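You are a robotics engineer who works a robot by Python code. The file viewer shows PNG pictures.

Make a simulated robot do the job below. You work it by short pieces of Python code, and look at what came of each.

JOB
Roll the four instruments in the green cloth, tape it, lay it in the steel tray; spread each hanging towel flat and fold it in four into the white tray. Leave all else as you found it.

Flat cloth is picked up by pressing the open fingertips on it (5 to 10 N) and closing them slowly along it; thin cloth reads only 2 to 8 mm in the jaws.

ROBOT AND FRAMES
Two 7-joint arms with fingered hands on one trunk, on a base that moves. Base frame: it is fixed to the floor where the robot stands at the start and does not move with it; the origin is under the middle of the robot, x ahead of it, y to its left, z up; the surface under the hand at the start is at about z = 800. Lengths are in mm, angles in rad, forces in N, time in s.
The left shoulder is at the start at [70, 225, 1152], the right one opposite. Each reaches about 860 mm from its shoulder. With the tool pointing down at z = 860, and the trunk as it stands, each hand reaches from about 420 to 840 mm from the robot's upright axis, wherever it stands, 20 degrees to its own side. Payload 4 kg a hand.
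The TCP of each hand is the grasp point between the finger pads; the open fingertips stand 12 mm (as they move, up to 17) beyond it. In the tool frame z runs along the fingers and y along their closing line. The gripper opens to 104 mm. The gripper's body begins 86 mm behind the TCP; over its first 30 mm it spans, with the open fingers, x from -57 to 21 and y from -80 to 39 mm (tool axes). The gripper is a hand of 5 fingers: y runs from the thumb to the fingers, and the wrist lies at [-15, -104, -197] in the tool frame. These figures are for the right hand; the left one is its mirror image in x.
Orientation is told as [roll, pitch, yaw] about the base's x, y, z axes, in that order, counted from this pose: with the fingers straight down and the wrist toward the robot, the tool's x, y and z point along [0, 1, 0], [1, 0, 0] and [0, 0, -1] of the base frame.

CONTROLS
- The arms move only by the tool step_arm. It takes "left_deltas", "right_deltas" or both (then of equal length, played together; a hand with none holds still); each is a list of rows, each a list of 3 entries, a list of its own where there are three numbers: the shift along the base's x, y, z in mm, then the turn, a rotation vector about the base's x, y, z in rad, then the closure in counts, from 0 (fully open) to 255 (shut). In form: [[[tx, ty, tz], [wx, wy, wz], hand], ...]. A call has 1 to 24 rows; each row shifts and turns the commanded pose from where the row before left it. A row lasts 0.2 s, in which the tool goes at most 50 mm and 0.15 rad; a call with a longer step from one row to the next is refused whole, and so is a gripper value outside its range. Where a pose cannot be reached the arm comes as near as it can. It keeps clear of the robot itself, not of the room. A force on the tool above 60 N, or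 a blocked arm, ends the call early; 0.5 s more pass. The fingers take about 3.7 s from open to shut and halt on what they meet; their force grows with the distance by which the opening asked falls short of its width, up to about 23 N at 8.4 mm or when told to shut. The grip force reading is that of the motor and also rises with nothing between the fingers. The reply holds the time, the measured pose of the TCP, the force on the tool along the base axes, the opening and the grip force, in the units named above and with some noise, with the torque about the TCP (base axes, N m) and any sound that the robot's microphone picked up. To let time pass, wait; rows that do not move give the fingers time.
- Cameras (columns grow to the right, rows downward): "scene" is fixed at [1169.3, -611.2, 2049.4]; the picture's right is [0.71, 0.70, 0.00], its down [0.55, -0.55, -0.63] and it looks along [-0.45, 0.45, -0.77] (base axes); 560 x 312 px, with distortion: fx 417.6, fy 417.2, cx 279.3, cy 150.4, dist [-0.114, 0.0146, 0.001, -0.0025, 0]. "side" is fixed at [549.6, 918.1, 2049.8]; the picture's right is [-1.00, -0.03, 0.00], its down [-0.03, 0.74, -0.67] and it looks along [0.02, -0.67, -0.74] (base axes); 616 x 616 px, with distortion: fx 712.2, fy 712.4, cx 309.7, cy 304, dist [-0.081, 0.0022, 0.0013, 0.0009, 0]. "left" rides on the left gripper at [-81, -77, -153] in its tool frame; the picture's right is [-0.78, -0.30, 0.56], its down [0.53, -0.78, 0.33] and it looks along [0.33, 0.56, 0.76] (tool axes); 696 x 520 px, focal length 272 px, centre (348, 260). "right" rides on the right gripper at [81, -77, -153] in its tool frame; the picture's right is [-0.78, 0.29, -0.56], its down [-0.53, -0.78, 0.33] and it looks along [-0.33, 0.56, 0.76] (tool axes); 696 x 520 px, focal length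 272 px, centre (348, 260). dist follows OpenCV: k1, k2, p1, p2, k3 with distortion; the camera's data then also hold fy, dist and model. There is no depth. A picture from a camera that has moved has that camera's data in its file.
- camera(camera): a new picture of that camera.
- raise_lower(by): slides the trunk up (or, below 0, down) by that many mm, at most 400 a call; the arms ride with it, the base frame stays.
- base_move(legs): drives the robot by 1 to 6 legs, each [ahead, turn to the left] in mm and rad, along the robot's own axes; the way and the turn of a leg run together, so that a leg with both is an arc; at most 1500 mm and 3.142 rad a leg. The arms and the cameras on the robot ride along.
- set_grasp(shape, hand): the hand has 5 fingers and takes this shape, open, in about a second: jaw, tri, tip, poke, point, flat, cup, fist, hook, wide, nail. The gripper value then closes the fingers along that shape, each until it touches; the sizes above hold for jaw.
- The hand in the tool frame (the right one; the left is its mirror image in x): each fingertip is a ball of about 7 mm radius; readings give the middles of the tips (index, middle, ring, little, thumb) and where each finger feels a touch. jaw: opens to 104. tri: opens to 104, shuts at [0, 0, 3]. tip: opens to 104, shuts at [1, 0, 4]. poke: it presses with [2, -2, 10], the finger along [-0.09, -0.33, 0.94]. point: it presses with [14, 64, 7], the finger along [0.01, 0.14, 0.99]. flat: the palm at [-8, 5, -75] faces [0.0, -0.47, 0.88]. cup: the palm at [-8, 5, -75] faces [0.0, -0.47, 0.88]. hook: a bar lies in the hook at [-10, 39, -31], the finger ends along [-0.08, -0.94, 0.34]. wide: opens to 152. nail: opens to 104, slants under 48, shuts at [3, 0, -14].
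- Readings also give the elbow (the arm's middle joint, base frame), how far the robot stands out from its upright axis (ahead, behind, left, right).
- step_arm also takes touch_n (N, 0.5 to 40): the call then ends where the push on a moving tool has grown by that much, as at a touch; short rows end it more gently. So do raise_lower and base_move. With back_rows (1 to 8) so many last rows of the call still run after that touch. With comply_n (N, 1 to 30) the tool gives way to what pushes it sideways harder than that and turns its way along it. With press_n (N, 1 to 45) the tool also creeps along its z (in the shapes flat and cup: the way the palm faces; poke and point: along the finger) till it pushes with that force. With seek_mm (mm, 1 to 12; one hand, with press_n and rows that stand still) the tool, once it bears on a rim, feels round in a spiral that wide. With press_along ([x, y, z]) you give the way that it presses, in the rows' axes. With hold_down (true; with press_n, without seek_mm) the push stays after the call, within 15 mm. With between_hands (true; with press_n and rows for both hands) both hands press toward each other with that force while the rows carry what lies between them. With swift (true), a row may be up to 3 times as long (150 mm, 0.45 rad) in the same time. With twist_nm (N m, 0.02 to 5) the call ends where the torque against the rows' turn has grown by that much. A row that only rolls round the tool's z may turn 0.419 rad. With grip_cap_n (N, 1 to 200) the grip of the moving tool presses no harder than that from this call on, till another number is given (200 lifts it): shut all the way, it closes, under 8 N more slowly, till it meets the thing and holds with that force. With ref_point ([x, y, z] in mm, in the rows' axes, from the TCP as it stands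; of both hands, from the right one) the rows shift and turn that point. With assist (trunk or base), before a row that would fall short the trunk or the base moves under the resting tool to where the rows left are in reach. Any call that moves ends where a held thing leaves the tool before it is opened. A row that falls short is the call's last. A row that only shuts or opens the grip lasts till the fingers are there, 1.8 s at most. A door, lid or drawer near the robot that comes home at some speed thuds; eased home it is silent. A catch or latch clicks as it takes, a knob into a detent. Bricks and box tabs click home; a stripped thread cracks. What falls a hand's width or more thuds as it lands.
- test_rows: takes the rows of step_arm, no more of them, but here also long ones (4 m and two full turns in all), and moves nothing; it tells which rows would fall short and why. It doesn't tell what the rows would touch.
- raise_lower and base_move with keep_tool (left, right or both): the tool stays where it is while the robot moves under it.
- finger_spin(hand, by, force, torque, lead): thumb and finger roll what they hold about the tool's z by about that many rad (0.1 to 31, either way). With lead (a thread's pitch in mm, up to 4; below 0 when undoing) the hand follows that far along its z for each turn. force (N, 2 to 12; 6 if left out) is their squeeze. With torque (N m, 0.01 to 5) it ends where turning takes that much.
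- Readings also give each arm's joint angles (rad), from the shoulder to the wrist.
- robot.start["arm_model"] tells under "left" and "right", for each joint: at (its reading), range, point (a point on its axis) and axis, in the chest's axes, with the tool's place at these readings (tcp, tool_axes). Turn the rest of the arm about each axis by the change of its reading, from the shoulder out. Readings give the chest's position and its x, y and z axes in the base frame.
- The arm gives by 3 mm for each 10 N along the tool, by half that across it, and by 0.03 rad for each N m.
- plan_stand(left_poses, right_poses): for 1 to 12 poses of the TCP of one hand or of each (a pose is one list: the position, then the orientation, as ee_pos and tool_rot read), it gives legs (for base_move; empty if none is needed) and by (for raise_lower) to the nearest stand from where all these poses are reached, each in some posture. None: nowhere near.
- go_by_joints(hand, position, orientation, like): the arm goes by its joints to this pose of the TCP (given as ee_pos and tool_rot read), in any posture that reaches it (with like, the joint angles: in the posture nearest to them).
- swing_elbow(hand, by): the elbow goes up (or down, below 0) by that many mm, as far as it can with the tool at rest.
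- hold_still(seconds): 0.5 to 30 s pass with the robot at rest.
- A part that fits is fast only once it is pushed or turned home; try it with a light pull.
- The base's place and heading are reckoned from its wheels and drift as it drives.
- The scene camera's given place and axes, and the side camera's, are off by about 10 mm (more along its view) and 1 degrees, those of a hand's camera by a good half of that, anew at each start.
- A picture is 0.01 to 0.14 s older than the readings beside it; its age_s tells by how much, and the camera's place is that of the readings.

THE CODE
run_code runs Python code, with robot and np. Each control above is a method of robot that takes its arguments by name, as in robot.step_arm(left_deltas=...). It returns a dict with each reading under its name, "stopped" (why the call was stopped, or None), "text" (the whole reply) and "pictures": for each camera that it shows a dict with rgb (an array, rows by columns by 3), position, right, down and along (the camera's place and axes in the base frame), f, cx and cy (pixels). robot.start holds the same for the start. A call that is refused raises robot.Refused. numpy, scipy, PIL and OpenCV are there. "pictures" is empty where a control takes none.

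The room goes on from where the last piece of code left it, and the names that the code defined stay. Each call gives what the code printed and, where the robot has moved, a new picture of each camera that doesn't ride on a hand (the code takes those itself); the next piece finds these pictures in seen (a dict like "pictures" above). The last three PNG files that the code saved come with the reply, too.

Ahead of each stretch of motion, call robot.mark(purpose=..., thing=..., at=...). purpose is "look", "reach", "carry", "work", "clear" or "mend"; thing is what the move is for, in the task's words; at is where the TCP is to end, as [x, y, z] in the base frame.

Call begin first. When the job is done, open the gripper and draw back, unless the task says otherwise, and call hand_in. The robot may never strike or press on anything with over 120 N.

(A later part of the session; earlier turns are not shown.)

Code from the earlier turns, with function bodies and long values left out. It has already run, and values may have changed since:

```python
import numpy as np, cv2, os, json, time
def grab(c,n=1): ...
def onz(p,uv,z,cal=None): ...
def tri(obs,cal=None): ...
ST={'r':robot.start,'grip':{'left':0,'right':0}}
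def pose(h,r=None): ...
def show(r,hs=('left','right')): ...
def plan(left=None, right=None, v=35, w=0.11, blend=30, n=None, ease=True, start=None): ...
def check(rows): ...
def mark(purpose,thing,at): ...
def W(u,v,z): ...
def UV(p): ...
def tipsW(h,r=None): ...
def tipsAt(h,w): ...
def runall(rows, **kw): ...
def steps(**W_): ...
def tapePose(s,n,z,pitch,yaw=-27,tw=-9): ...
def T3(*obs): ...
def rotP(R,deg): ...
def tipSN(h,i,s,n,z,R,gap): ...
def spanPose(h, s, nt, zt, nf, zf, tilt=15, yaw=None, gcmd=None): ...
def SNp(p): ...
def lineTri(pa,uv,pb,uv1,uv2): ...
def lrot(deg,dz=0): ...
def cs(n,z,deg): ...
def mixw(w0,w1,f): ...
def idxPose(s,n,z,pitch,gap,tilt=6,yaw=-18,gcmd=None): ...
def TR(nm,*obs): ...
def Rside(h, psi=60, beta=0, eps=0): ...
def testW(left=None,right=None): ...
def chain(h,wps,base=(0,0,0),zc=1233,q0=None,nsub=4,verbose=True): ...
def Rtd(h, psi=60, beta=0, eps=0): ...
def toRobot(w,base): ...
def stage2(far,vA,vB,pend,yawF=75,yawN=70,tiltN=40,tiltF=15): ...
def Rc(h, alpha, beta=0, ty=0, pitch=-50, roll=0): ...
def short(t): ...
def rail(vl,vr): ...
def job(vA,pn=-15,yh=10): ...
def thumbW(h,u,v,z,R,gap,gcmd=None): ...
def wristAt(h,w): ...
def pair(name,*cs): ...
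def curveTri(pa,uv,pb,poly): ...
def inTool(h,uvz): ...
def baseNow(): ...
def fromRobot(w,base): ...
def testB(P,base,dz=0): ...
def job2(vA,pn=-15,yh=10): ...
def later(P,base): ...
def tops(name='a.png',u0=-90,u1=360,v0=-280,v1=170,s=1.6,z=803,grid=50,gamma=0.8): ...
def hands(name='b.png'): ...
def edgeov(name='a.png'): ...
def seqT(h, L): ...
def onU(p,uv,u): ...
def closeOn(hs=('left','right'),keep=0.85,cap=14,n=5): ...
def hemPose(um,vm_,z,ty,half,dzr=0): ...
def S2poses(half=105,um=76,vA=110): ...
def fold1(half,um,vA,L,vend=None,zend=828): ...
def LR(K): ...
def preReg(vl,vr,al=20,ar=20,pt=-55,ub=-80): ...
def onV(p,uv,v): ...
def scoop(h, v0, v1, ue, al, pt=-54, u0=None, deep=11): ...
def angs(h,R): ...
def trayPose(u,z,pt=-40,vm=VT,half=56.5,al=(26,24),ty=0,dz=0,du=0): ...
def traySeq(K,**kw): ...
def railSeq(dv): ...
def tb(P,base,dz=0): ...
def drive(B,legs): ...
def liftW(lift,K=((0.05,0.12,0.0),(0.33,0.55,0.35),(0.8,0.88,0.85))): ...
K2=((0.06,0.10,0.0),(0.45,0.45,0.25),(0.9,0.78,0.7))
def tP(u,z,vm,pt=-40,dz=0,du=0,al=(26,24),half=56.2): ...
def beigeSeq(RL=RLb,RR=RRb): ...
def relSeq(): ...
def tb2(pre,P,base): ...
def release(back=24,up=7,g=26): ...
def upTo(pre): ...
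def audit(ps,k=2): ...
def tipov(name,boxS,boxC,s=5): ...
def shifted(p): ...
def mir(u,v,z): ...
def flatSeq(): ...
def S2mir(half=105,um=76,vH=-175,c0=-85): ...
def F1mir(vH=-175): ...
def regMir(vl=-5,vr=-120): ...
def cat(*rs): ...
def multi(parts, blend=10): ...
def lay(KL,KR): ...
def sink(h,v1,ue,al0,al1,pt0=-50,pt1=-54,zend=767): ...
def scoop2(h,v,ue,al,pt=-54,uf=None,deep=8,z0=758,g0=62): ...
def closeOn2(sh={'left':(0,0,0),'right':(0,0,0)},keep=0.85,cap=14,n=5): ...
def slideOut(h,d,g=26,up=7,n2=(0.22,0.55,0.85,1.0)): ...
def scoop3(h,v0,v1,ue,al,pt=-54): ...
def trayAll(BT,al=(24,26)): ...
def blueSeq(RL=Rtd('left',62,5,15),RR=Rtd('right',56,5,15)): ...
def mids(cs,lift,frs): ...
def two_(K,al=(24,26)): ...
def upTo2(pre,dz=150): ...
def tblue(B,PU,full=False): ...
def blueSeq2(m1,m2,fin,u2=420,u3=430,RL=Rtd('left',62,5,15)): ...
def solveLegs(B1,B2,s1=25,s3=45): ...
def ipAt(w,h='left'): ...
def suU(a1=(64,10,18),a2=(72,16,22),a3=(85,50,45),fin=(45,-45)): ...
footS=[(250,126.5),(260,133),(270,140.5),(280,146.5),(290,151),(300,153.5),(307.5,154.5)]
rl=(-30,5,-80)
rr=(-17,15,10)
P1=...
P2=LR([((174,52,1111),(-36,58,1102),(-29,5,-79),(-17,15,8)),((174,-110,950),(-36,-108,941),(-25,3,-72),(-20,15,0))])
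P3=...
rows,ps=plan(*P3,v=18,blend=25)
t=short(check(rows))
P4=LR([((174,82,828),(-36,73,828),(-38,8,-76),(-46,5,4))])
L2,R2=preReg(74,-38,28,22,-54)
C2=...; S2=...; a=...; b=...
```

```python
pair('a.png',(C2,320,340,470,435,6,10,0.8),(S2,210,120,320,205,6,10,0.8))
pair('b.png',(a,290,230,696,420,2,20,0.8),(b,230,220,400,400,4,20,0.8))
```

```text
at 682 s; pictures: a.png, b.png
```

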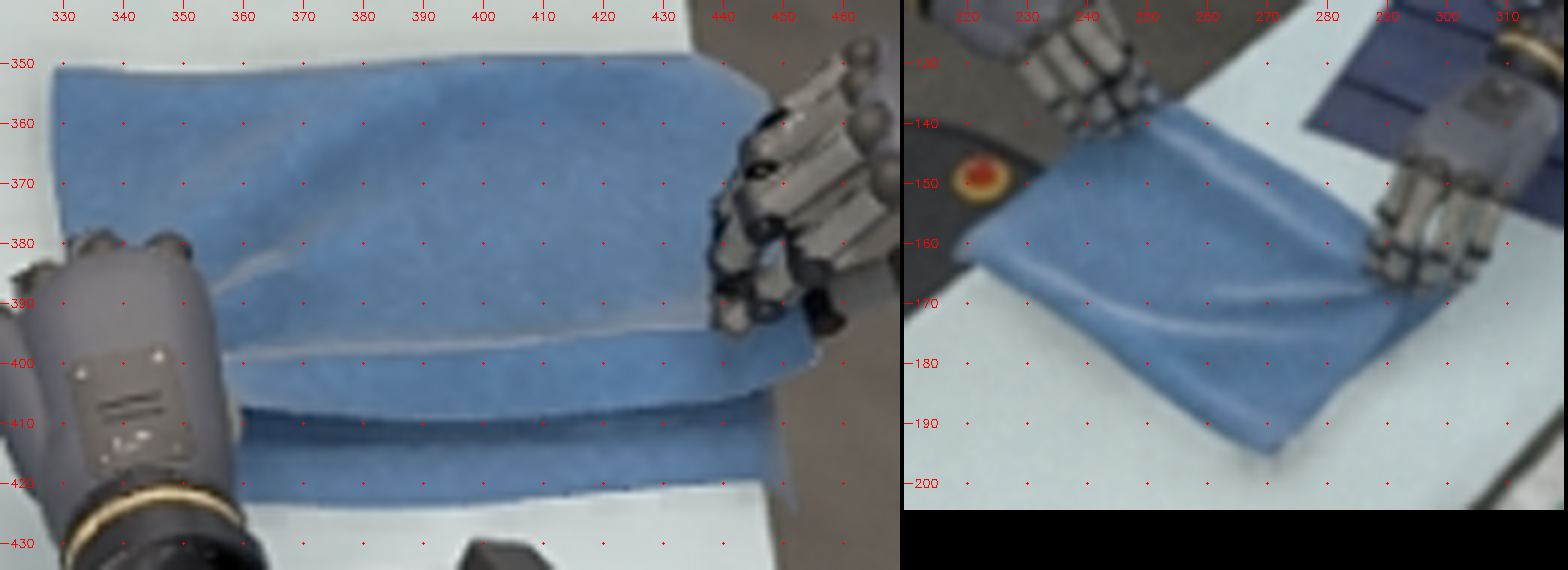

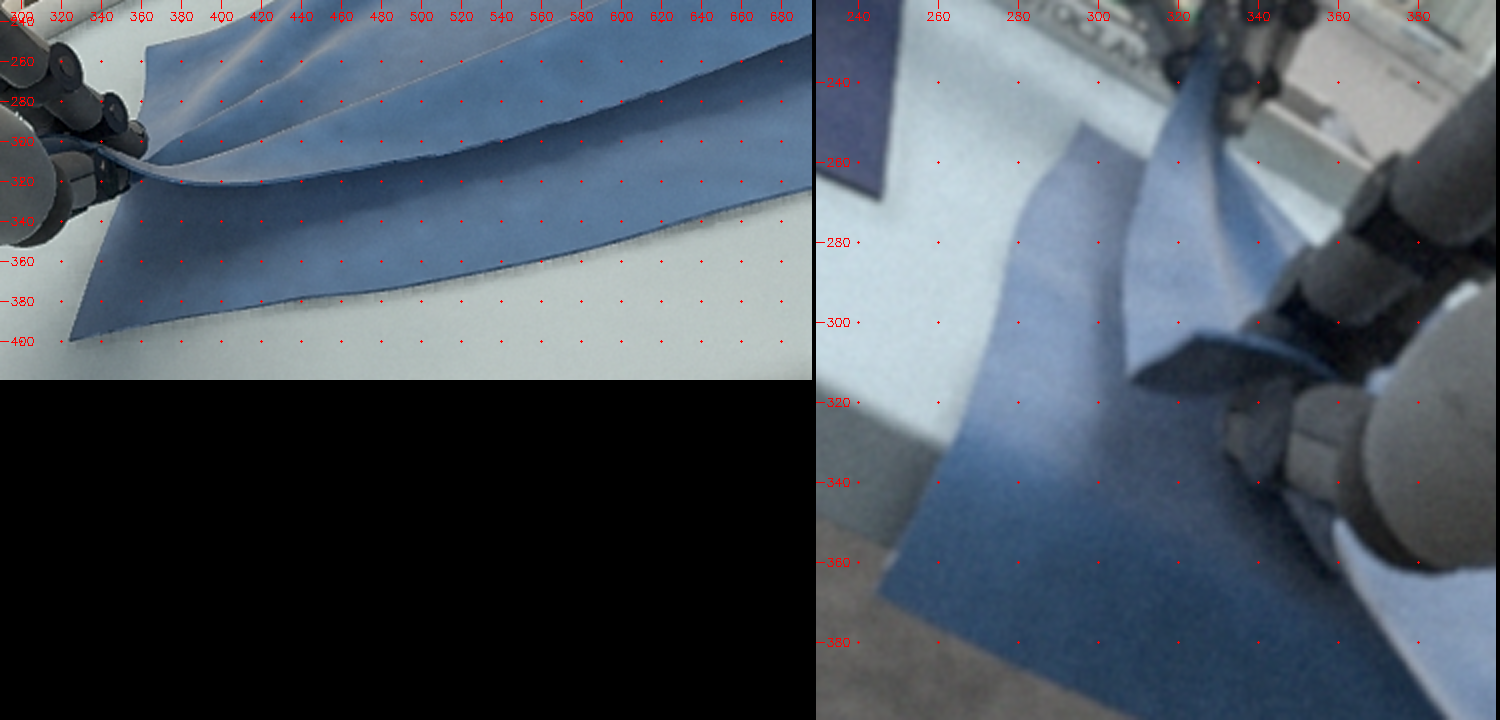

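```python
hemC=[(350,404),(360,407),(375,408.5),(390,409.3),(405,409),(420,408),(435,406.5),(447,404),(454,400.5),(456.5,398)]
for uv in [(308,313),(306.5,295),(307,280),(310,265),(316,250),(324,238)]: print('top',uv,curveTri(b,uv,C2,hemC))
TR('topcorner',(b,(308,314)),(C2,(456.5,398.5)))
TR('botcorner',(b,(245.5,367)),(C2,(452.5,424.5)))
for uv in [(265,325),(275,297),(280,275),(296,250)]: print('bot',UV(onz(b,uv,802)[0]).round(1))
print('botfar',UV(onz(a,(324,400),802)[0]))
print(tipsW('left'),tipsW('right'))
```

```text
top (308, 313) (array([ 75.6,  66. , 779.7]), 0.0)
top (306.5, 295) (array([-30.7,  94.2, 837.6]), 0.0)
top (307, 280) (array([-33.7, 100. , 848.2]), 0.0)
top (310, 265) (array([110.7,  90.3, 820.1]), 0.0)
top (316, 250) (array([150.8,  90.7, 831.8]), 0.0)
top (324, 238) (array([-46.7, 106.7, 881.1]), 0.7)
topcorner [-56.6  90.  837.5] [ 1.3 -0.   0.4  4.2]
botcorner [-53.3 105.3 782.4] [-0.2  0.  -0.2 -0.8]
bot [-30.1 107.4 802. ]
bot [ 20.4 109.7 802. ]
bot [ 77.  115.2 802. ]
bot [214.  112.2 802. ]
botfar [200.4 114.5 802. ]
[[166.5  67.5 838.3]
 [185.4  68.5 836.4]
 [200.8  76.7 835.7]
 [216.4  85.7 847.5]
 [175.8  74.8 833.9]] [[-29.7  68.3 839.5]
 [-30.8  56.1 835.7]
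 [-32.5  37.2 836.2]
 [-37.3  21.3 846.5]
 [-40.5  62.8 830.2]]
at 682 s; pictures: none, as the robot has not moved
```

```python
P4=LR([((175,87,828),(-36,77,828),(-38,8,-76),(-46,5,4))])
rows,ps=plan(*P4,v=8,n=3)
t=short(check(rows)); print(t)
if t=='OK':
    mark('work','blue towel',W(69,82,828))
    r=runall(rows)
    Ls=slideOut('left',(-4,34),up=8); Rs=slideOut('right',(-36,12),up=0)
    rows=steps(left=Ls,right=Rs); t=short(check(rows)); print(t,r['stopped'])
    if t=='OK' and not r['stopped']:
        mark('clear','blue towel',(Ls[-1][0]+Rs[-1][0])/2)
        r=runall(rows); show(r)
    print(UV(pose('left')[0]),UV(pose('right')[0])); print(tipsW('left'),tipsW('right'))
    S2=grab('scene',3); C2=grab('side',3); a=grab('left',2); b=grab('right',2)
    hands('b.png'); tops('a.png',-110,260,-180,200,2.0)
```

```text
OK
OK None
t 686.3 stopped: None
  left [517.3 121.  841. ] rpy [ -8.1 -38.  -73. ] F [-0.2  1.6  1.9] gap 27.6 gf 0.1
  right [277.1  75.6 834. ] rpy [  5.  -45.8   7.2] F [ 1.7 -0.5  2.6] gap 26.8 gf 0.1
   left joints allow a turn about the tool's z of [6.283, -4.014]
   right joints allow a turn about the tool's z of [1.047, -2.269]
[170.9 121.4 841. ] [-71.4  89.  834. ]
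[[168.7 102.6 850.8]
 [185.4 104.8 849.9]
 [201.1 109.9 851.2]
 [216.7 118.7 859.1]
 [167.4 135.5 825.5]] [[-56.   96.2 845.5]
 [-53.5  79.6 845.6]
 [-52.6  62.3 846.9]
 [-59.1  45.8 855.7]
 [-84.4  88.6 815.7]]
at 686 s; pictures: scene, side, b.png, a.png
```

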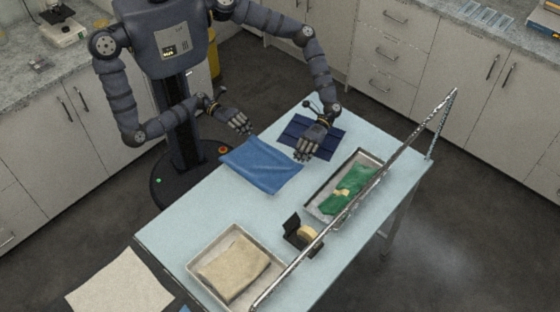

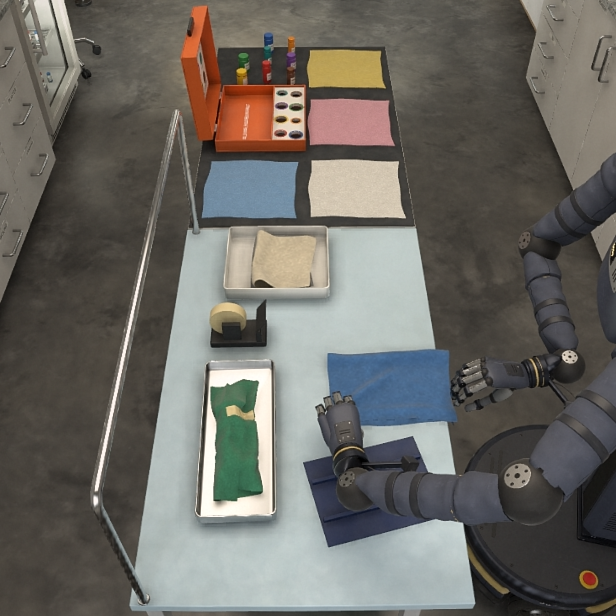

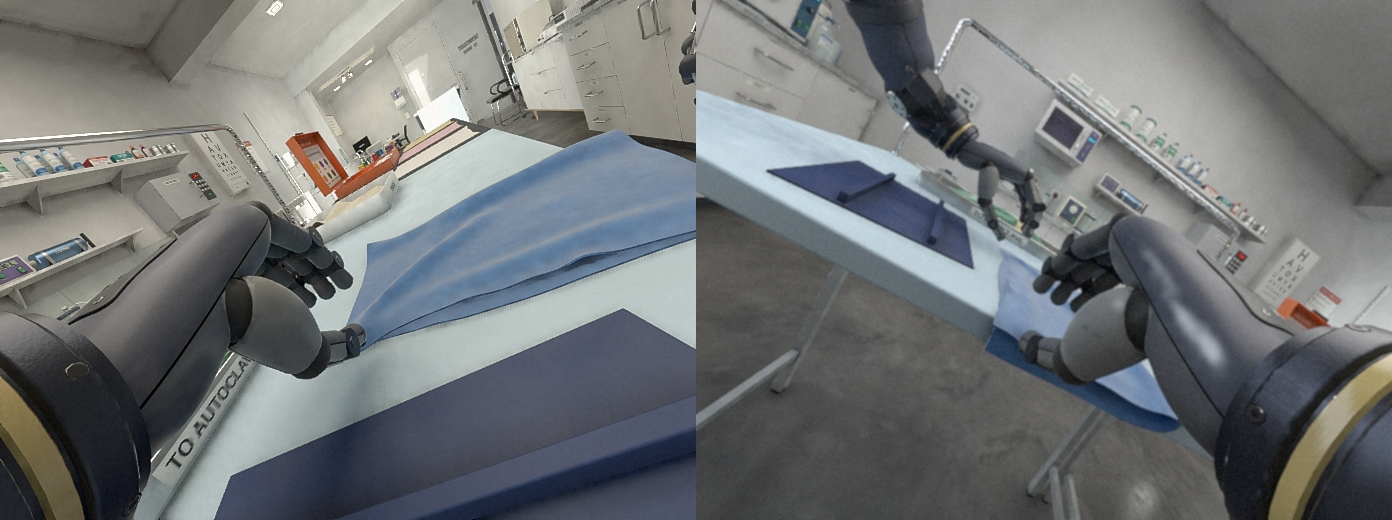

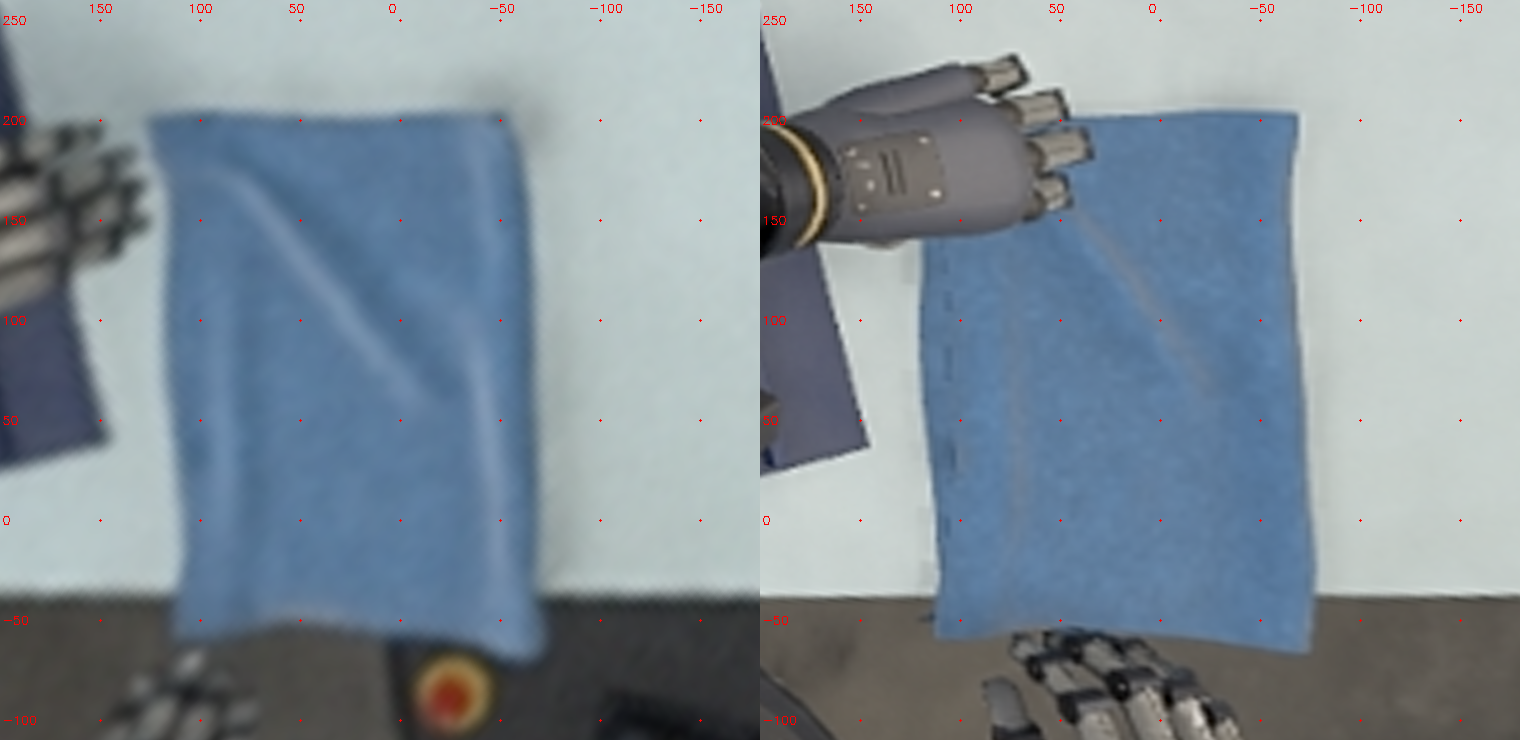

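```python
L2,R2=preReg(76,-36,28,22,-54)
rows,ps=plan(L2,R2,v=30,w=0.11,blend=25)
t=short(check(rows)); print(t,len(rows['left']))
audit(ps,2)
for i in range(0,len(ps['left']),2): print(i,tipsAt('left',(ps['left'][i][0],ps['left'][i][1],50))[[0,3,4]].round(0).tolist(),tipsAt('right',(ps['right'][i][0],ps['right'][i][1],50))[[0,3,4]].round(0).tolist())
```

```text
OK 13
0 L [171. 121. 841.] cam [ 75. 263. 922.] R [-71.  89. 834.] cam [-244.  144.  890.] camsep 342
2 L [150. 123. 858.] cam [ 30. 250. 932.] R [-73.  75. 836.] cam [-249.  127.  885.] camsep 309
4 L [113. 123. 873.] cam [-31. 227. 938.] R [-75.  52. 837.] cam [-254.   98.  878.] camsep 265
6 L [ 56. 120. 875.] cam [-105.  203.  931.] R [-75.  24. 835.] cam [-258.   61.  870.] camsep 217
8 L [ -1. 118. 876.] cam [-175.  176.  924.] R [-76.  -4. 832.] cam [-261.   23.  862.] camsep 186
10 L [-49. 104. 854.] cam [-232.  137.  889.] R [-74. -27. 821.] cam [-261.  -11.  849.] camsep 156
12 L [-63.  81. 813.] cam [-250.   93.  840.] R [-66. -35. 806.] cam [-253.  -23.  833.] camsep 117
0 [[171.0, 93.0, 858.0], [219.0, 109.0, 867.0], [165.0, 145.0, 818.0]] [[-47.0, 97.0, 855.0], [-50.0, 47.0, 864.0], [-92.0, 88.0, 808.0]]
2 [[154.0, 96.0, 876.0], [198.0, 119.0, 885.0], [140.0, 144.0, 834.0]] [[-50.0, 84.0, 858.0], [-52.0, 34.0, 868.0], [-93.0, 73.0, 810.0]]
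4 [[121.0, 98.0, 892.0], [160.0, 129.0, 902.0], [101.0, 142.0, 848.0]] [[-53.0, 62.0, 859.0], [-54.0, 12.0, 870.0], [-93.0, 49.0, 810.0]]
6 [[67.0, 97.0, 895.0], [100.0, 134.0, 906.0], [42.0, 137.0, 849.0]] [[-54.0, 36.0, 858.0], [-53.0, -14.0, 869.0], [-93.0, 21.0, 807.0]]
8 [[12.0, 96.0, 897.0], [39.0, 138.0, 909.0], [-16.0, 132.0, 850.0]] [[-56.0, 8.0, 855.0], [-53.0, -41.0, 867.0], [-92.0, -9.0, 804.0]]
10 [[-33.0, 85.0, 877.0], [-14.0, 131.0, 889.0], [-63.0, 115.0, 827.0]] [[-56.0, -14.0, 845.0], [-50.0, -63.0, 856.0], [-90.0, -33.0, 793.0]]
12 [[-47.0, 65.0, 836.0], [-33.0, 113.0, 848.0], [-78.0, 89.0, 784.0]] [[-48.0, -21.0, 829.0], [-40.0, -70.0, 841.0], [-82.0, -41.0, 777.0]]
at 686 s; pictures: scene, side
```

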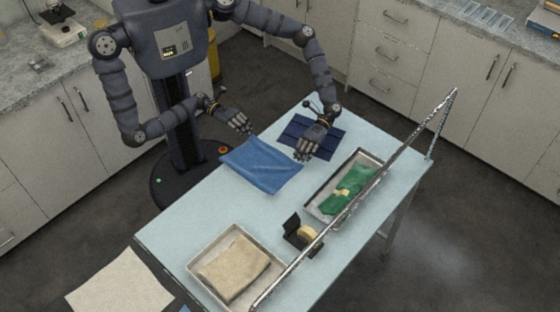

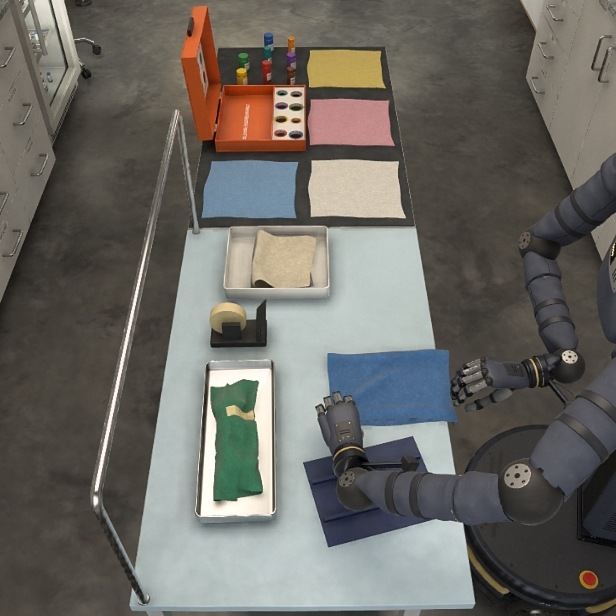

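```python
mark('reach','blue towel',(L2[-1][0]+R2[-1][0])/2)
r=runall(rows); show(r)
print(UV(pose('left')[0]),UV(pose('right')[0])); print(tipsW('left'),tipsW('right'))
S2=grab('scene',3); C2=grab('side',3); a=grab('left',2); b=grab('right',2)
hands('b.png'); tops('a.png',-110,260,-180,200,2.0)
```

```text
t 689.3 stopped: None
  left [288.2  61.8 803.3] rpy [  0.4 -54.6 -24.9] F [-3.1  1.8  0.8] gap 54.8 gf 0.0
  right [293.3 -48.3 803.2] rpy [  0.  -54.3  24.8] F [-0.9 -2.3  2.7] gap 54.2 gf 0.1
   left joints allow a turn about the tool's z of [4.538, -1.047]
   right joints allow a turn about the tool's z of [2.967, -5.061]
[-61.1  74.6 803.3] [-62.  -35.6 803.2]
[[-43.3  58.2 828.8]
 [-36.2  73.5 830.6]
 [-30.5  89.1 832.6]
 [-29.9 106.4 841.7]
 [-76.4  82.8 772.8]] [[-41.6 -21.5 829.4]
 [-36.4 -37.1 828.9]
 [-32.7 -54.4 831.8]
 [-35.1 -72.  840.6]
 [-79.4 -42.6 771.7]]
at 689 s; pictures: scene, side, b.png, a.png
```

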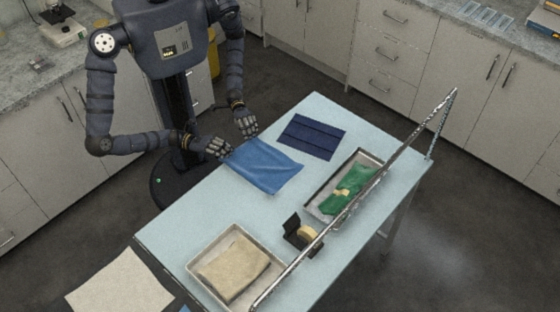

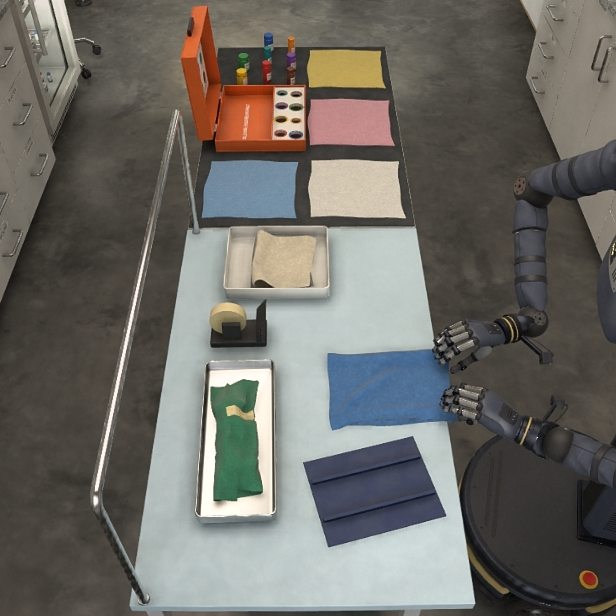

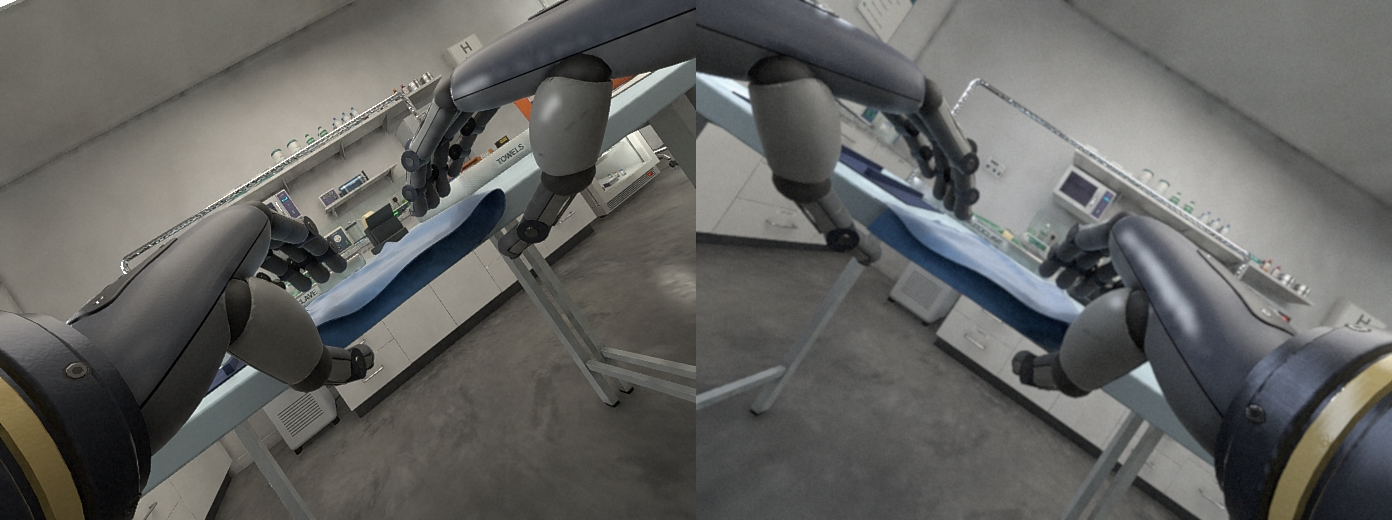

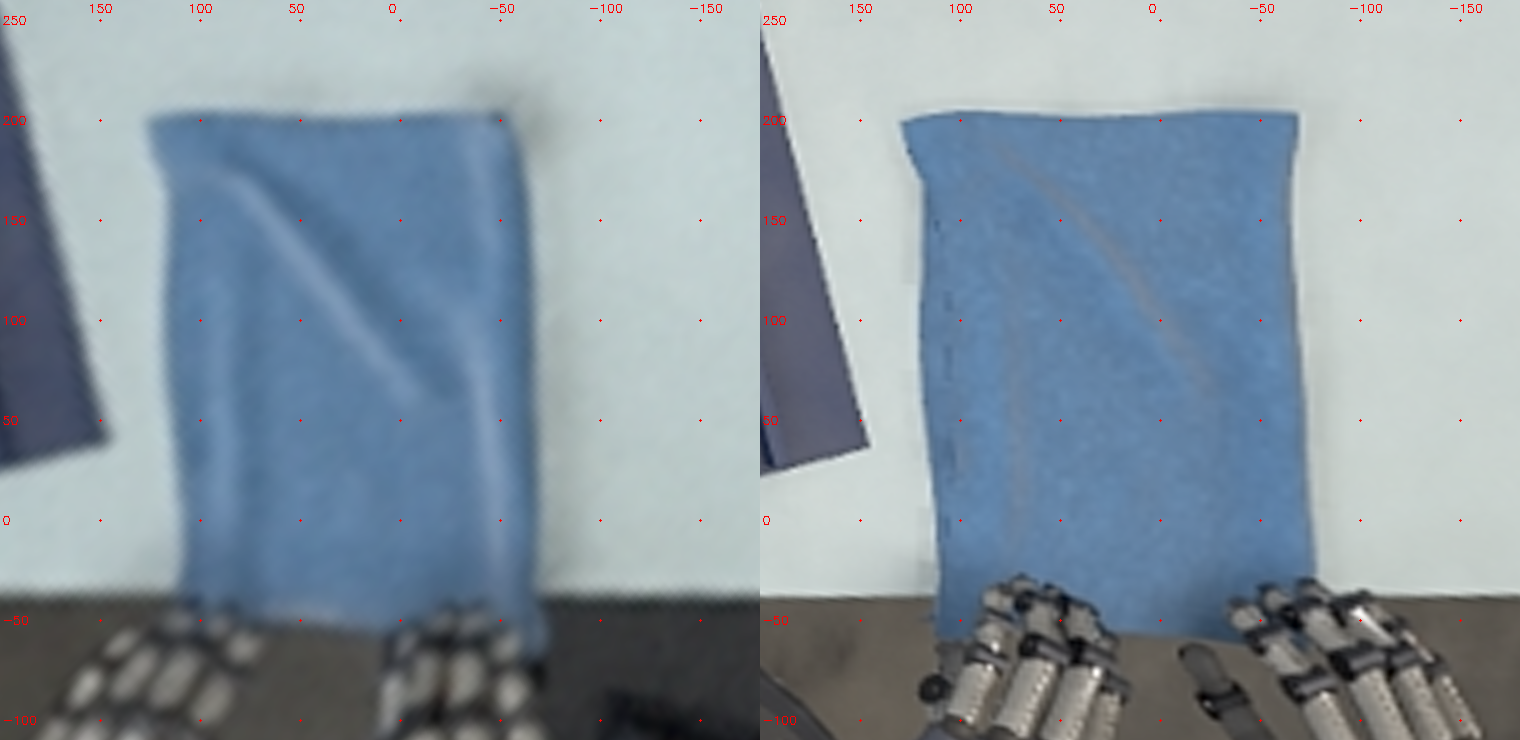

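```python
pair('a.png',(a,300,170,540,380,4,20,0.7),(b,140,170,400,380,4,20,0.7))
for uv in [(345,345),(380,322),(420,293),(460,263),(490,237)]: print('low',uv,onU(a,uv,-52),onU(a,uv,-58))
for uv in [(345,350),(300,319),(250,285),(200,250),(175,230)]: print('lowb',uv,onU(b,uv,-52),onU(b,uv,-58))
```

```text
low (345, 345) [-52.   87.8 777.1] [-58.   87.5 778.6]
low (380, 322) [-52.   57.4 775.3] [-58.   58.1 776.9]
low (420, 293) [-52.   19.8 774.9] [-58.   21.6 776.4]
low (460, 263) [-52.  -20.4 775. ] [-58.  -17.4 776.5]
low (490, 237) [-52.  -53.7 777.3] [-58.  -49.7 778.8]
lowb (345, 350) [-52.  -51.4 781.8] [-58.  -50.6 783.4]
lowb (300, 319) [-52.  -10.9 781.5] [-58.  -11.3 783.2]
lowb (250, 285) [-52.   34.7 781. ] [-58.   33.  782.6]
lowb (200, 250) [-52.   81.5 781. ] [-58.   78.4 782.7]
lowb (175, 230) [-52.  106.3 782.6] [-58.  102.5 784.2]
at 689 s; pictures: none, as the robot has not moved
```

```python
Ls=scoop('left',82,76,-52,28,u0=-78,deep=13); Rs=scoop('right',-42,-36,-51.5,22,u0=-79,deep=13)
# one more row of height before going over the edge
def safe(h,L,ue,v,al): return L[:10]+seqT(h,[(ue+0.5,v,811,al,-54,31,31),(ue+3,v,813,al,-54,27,27),(ue+8,v,813,al,-54,23,23),(ue+12,v,812,al,-54,23,23),(ue+14,v,811.5,al,-54,23,23)])
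Ls=safe('left',Ls,-52,76,28); Rs=safe('right',Rs,-51.5,-36,22)
rows=steps(left=Ls,right=Rs)
t=short(check(rows)); print(t,len(Ls))
if t=='OK':
    mark('reach','blue towel',(Ls[-1][0]+Rs[-1][0])/2)
    r=runall(rows); show(r)
    print(UV(pose('left')[0]),UV(pose('right')[0])); print(tipsW('left'),tipsW('right'))
    S2=grab('scene',3); C2=grab('side',3); a=grab('left',2); b=grab('right',2)
    hands('b.png'); pair('a.png',(a,300,150,530,370,4,20,0.7),(b,170,150,400,370,4,20,0.7))
```

```text
OK 15
t 692.7 stopped: None
  left [318.9  60.2 829.6] rpy [ -0.1 -53.9 -25. ] F [-3.4  1.8 -0.1] gap 21.8 gf 0.0
  right [325.3 -43.9 829.2] rpy [ -0.3 -53.8  25.5] F [ 0.3 -2.1  2.3] gap 22.6 gf 0.2
   left joints allow a turn about the tool's z of [4.538, -0.698]
   right joints allow a turn about the tool's z of [2.967, -2.094]
[-30.5  71.4 829.6] [-29.8 -32.9 829.2]
[[-21.7  60.1 841.8]
 [-11.6  73.2 842.9]
 [ -7.3  89.7 843.8]
 [ -7.7 108.  852.2]
 [-38.1  75.8 812.8]] [[-18.8 -21.8 841.9]
 [-11.9 -36.3 842.7]
 [ -9.8 -54.9 842.4]
 [-11.9 -70.8 852.6]
 [-37.  -35.7 813.8]]
at 693 s; pictures: scene, side, b.png, a.png
```

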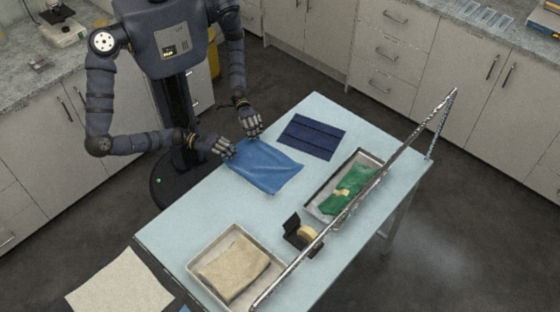

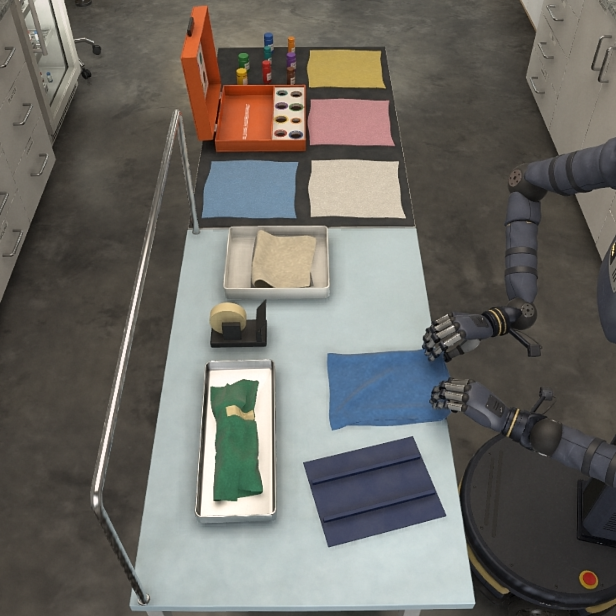

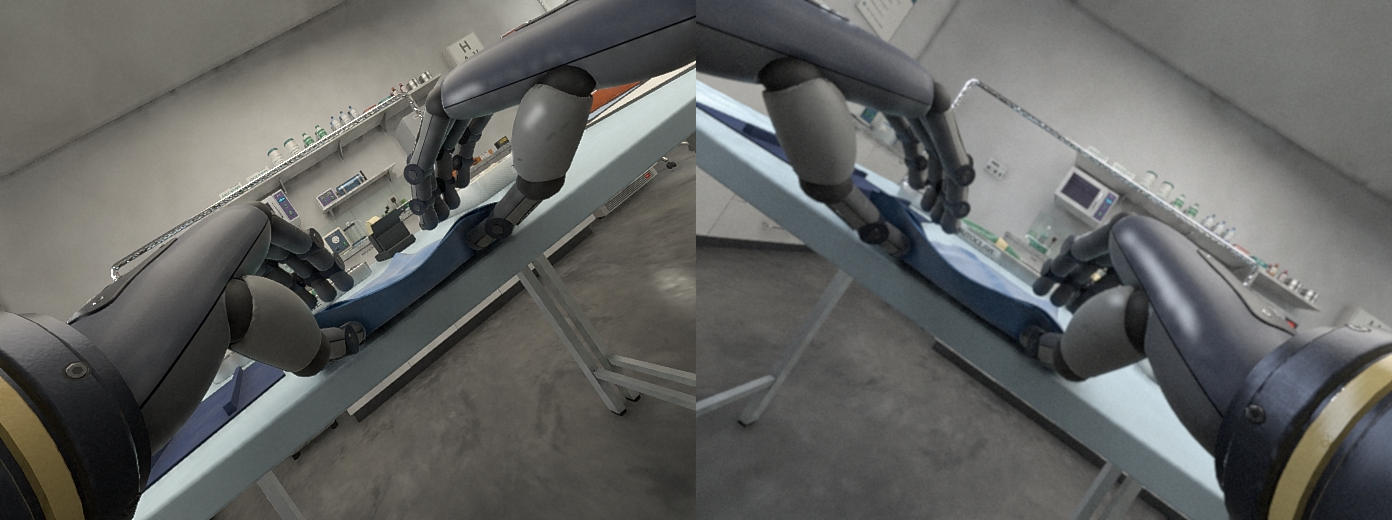

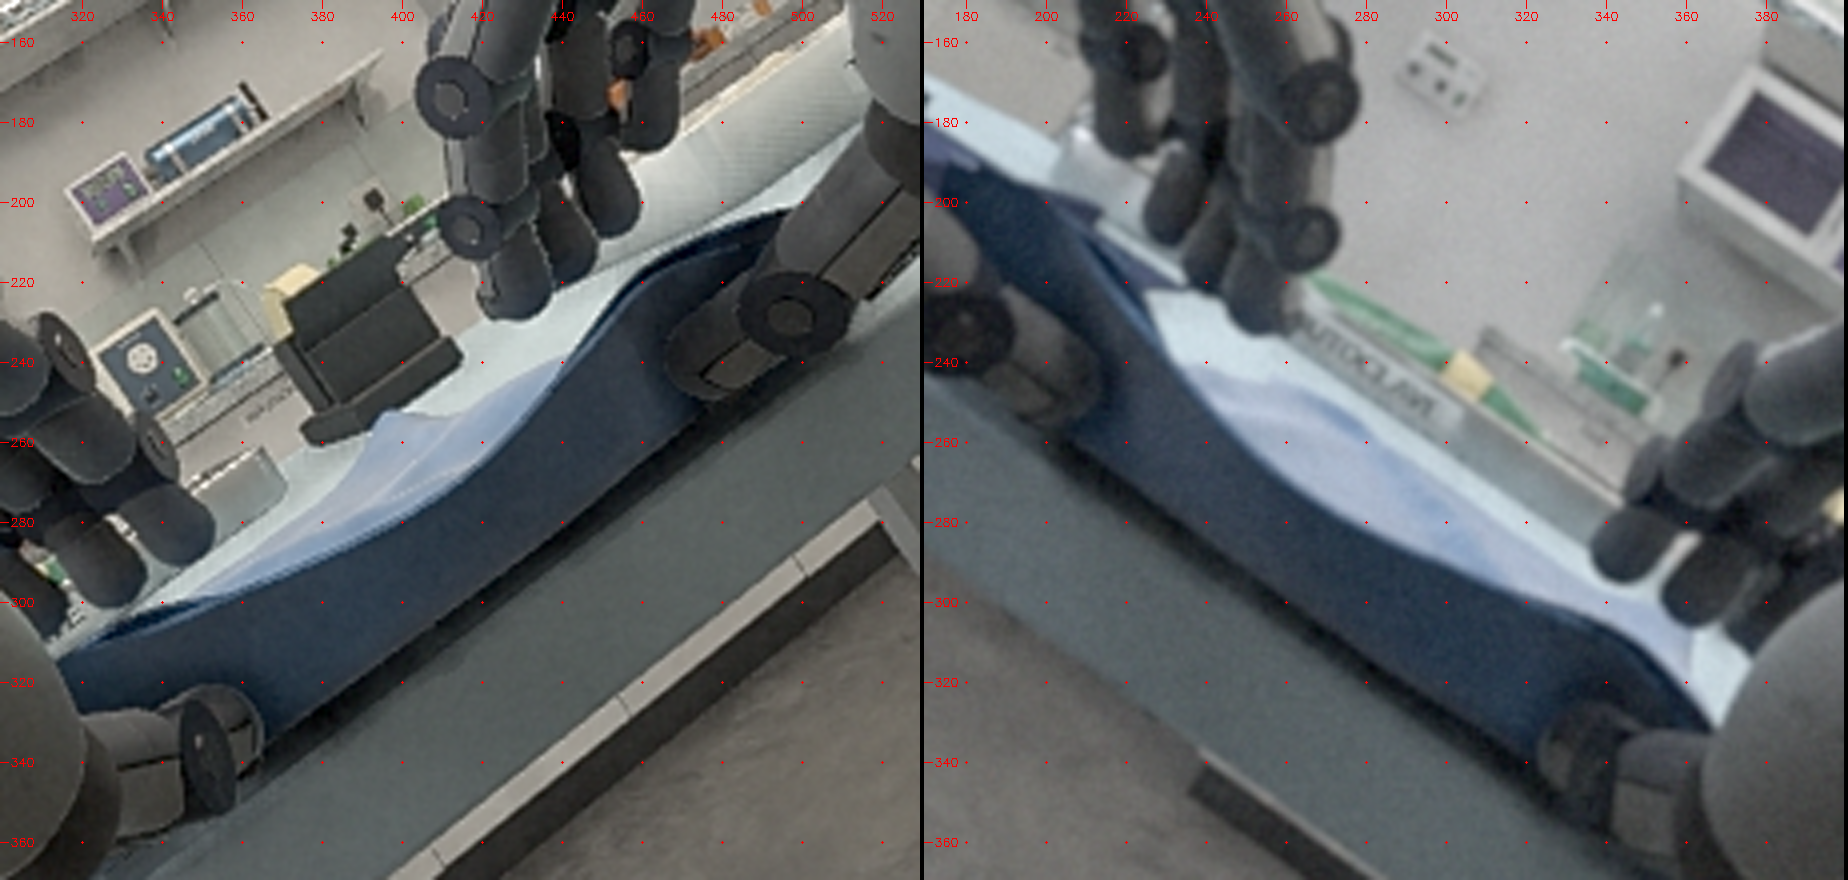

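```python
mark('reach','blue towel',W(-37,20,820))
r=closeOn2(keep=0.85)
print(UV(pose('left')[0]),UV(pose('right')[0])); print(tipsW('left'),tipsW('right'))
S2=grab('scene',3); C2=grab('side',3); a=grab('left',2); b=grab('right',2)
hands('b.png'); pair('a.png',(a,300,150,530,370,4,20,0.7),(b,170,150,400,370,4,20,0.7))
```

```text
t 694.9 stopped: None
  left [312.7  63.3 820.4] rpy [ -0.1 -53.9 -25. ] F [-1.7  1.5  1.2] gap 0.0 gf 14.0
  right [319.1 -46.3 819.5] rpy [ -0.3 -53.8  25.5] F [ 1.2 -0.9  2.6] gap 0.0 gf 13.9
   left_mean force [-1.77, 1.83, 1.21]
   right_mean force [1.31, -1.17, 2.41]
   left joints allow a turn about the tool's z of [4.538, -0.873]
   right joints allow a turn about the tool's z of [2.967, -2.094]
[-36.6  74.8 820.4] [-36.1 -35.  819.5]
[[-33.3  67.1 821.1]
 [-27.5  81.8 820.7]
 [-23.8  99.1 820.1]
 [-23.9 117.  829.3]
 [-38.2  77.4 809.4]] [[-31.3 -27.5 821. ]
 [-26.2 -42.5 819.9]
 [-25.  -60.3 819.1]
 [-28.5 -77.4 829.4]
 [-37.7 -35.9 810.8]]
at 695 s; pictures: scene, side, b.png, a.png
```

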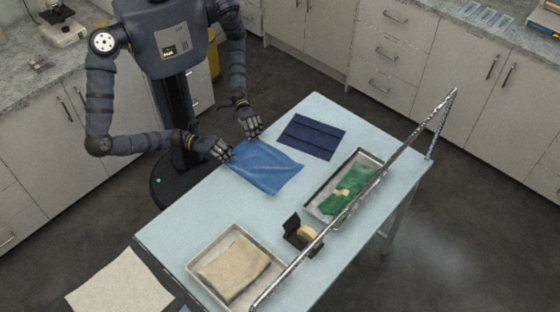

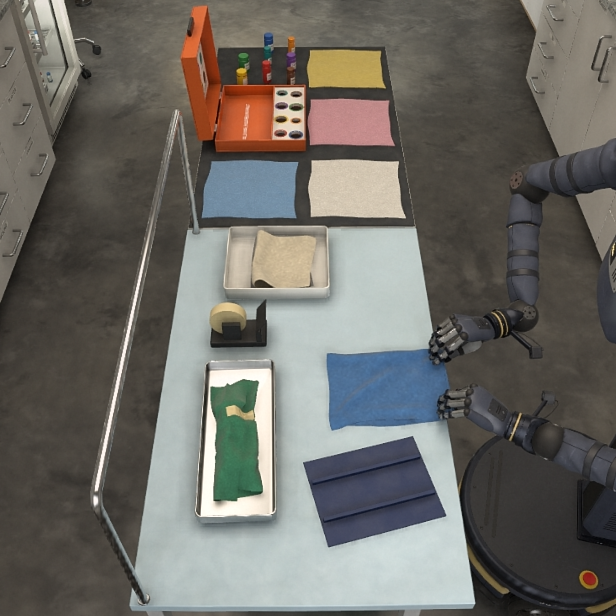

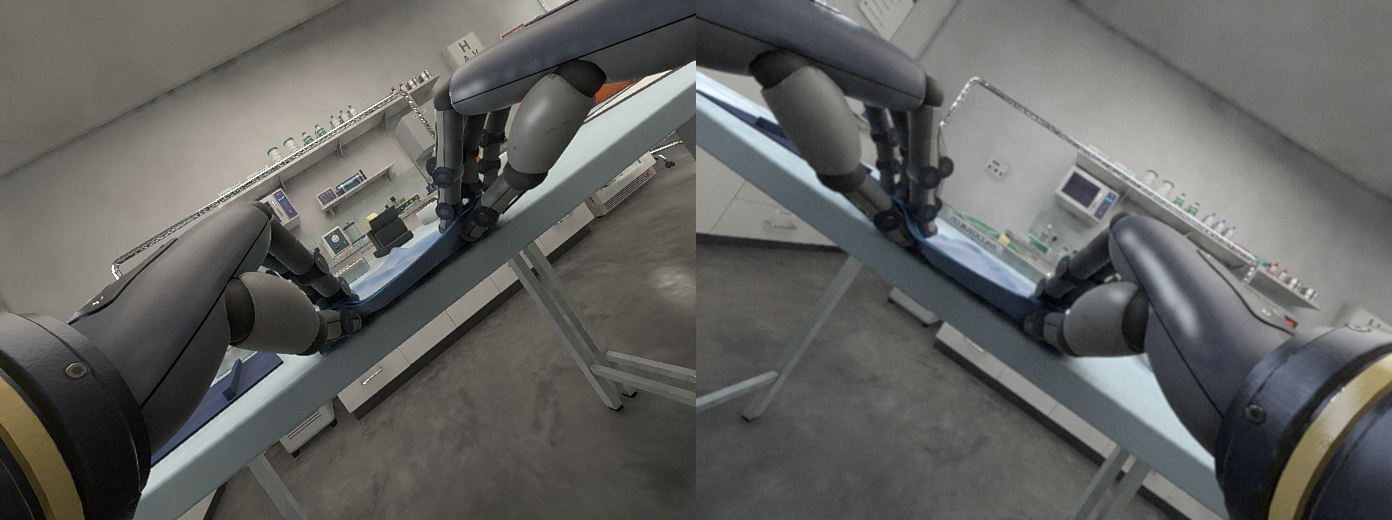

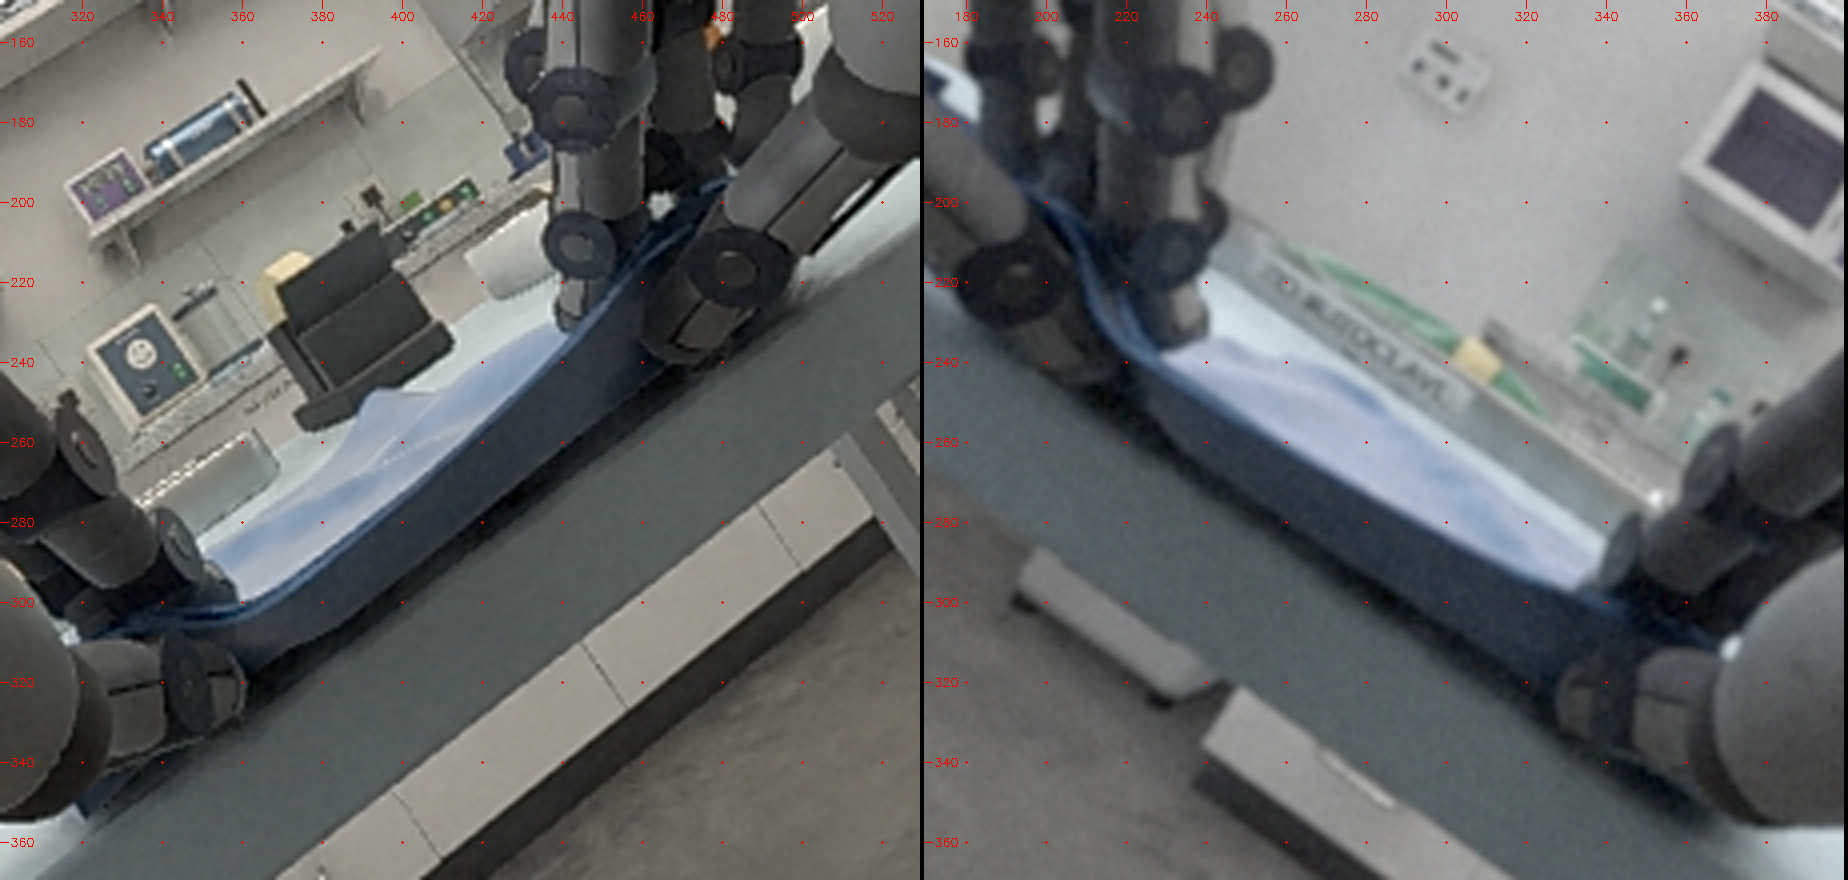

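```python
S2=grab('scene',4); C2=grab('side',4)
pair('a.png',(S2,180,215,295,312,7,10,0.8),(C2,215,215,340,305,7,10,0.8))
B0=baseNow(); pl,pr=pose('left')[0],pose('right')[0]; half=np.linalg.norm(pl-pr)/2; print(B0,half,K2)
def trayB(BT,al=(26,24)):
    hv=trayPose(228,1135,-40,al=al,half=half)
    PT=traySeq([(220,1085,-40),(290,1035,-38),(362,965,-36),(325,935,-35),(238,858,-32),(205,878,-32),(170,960,-35)],al=al,half=half)
    lift=[fromRobot(toRobot(w,BT),B0) for w in hv]
    Wl,Wr=liftW(lift,K2)
    TT={h:[fromRobot(toRobot(w,BT),B0) for w in PT[h]] for h in PT}
    return Wl,Wr,TT,lift
for legs in ([(50,-20),(150,0)],[(195,-13)],[(200,-20)],[(190,-25)]):
    BT=drive(B0,legs); Wl,Wr,TT,lift=trayB(BT)
    print(legs,BT,[UV(w[0]).round(0).tolist() for w in lift],short(testW(Wl+TT['left'],Wr+TT['right'])))
print(ST['r']['stands out'])
```

```text
(-83.8, 3.3, np.float64(-11.759407677262093)) 54.89519560034375 ((0.06, 0.1, 0.0), (0.45, 0.45, 0.25), (0.9, 0.78, 0.7))
[(50, -20), (150, 0)] (np.float64(89.9), np.float64(-94.1), np.float64(-31.8)) [[104.0, 2.0, 1135.0], [142.0, -101.0, 1135.0]] OK
[(195, -13)] (np.float64(101.0), np.float64(-57.7), np.float64(-24.8)) [[91.0, -101.0, 1135.0], [116.0, -208.0, 1135.0]] OK
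[(200, -20)] (np.float64(101.0), np.float64(-70.5), np.float64(-31.8)) [[100.0, -23.0, 1135.0], [138.0, -126.0, 1135.0]] OK
[(190, -25)] (np.float64(88.1), np.float64(-74.1), np.float64(-36.8)) [[114.0, 32.0, 1135.0], [161.0, -68.0, 1135.0]] OK
[430.0, 270.0, 420.0, 450.0]
at 695 s; pictures: scene, side, a.png
```

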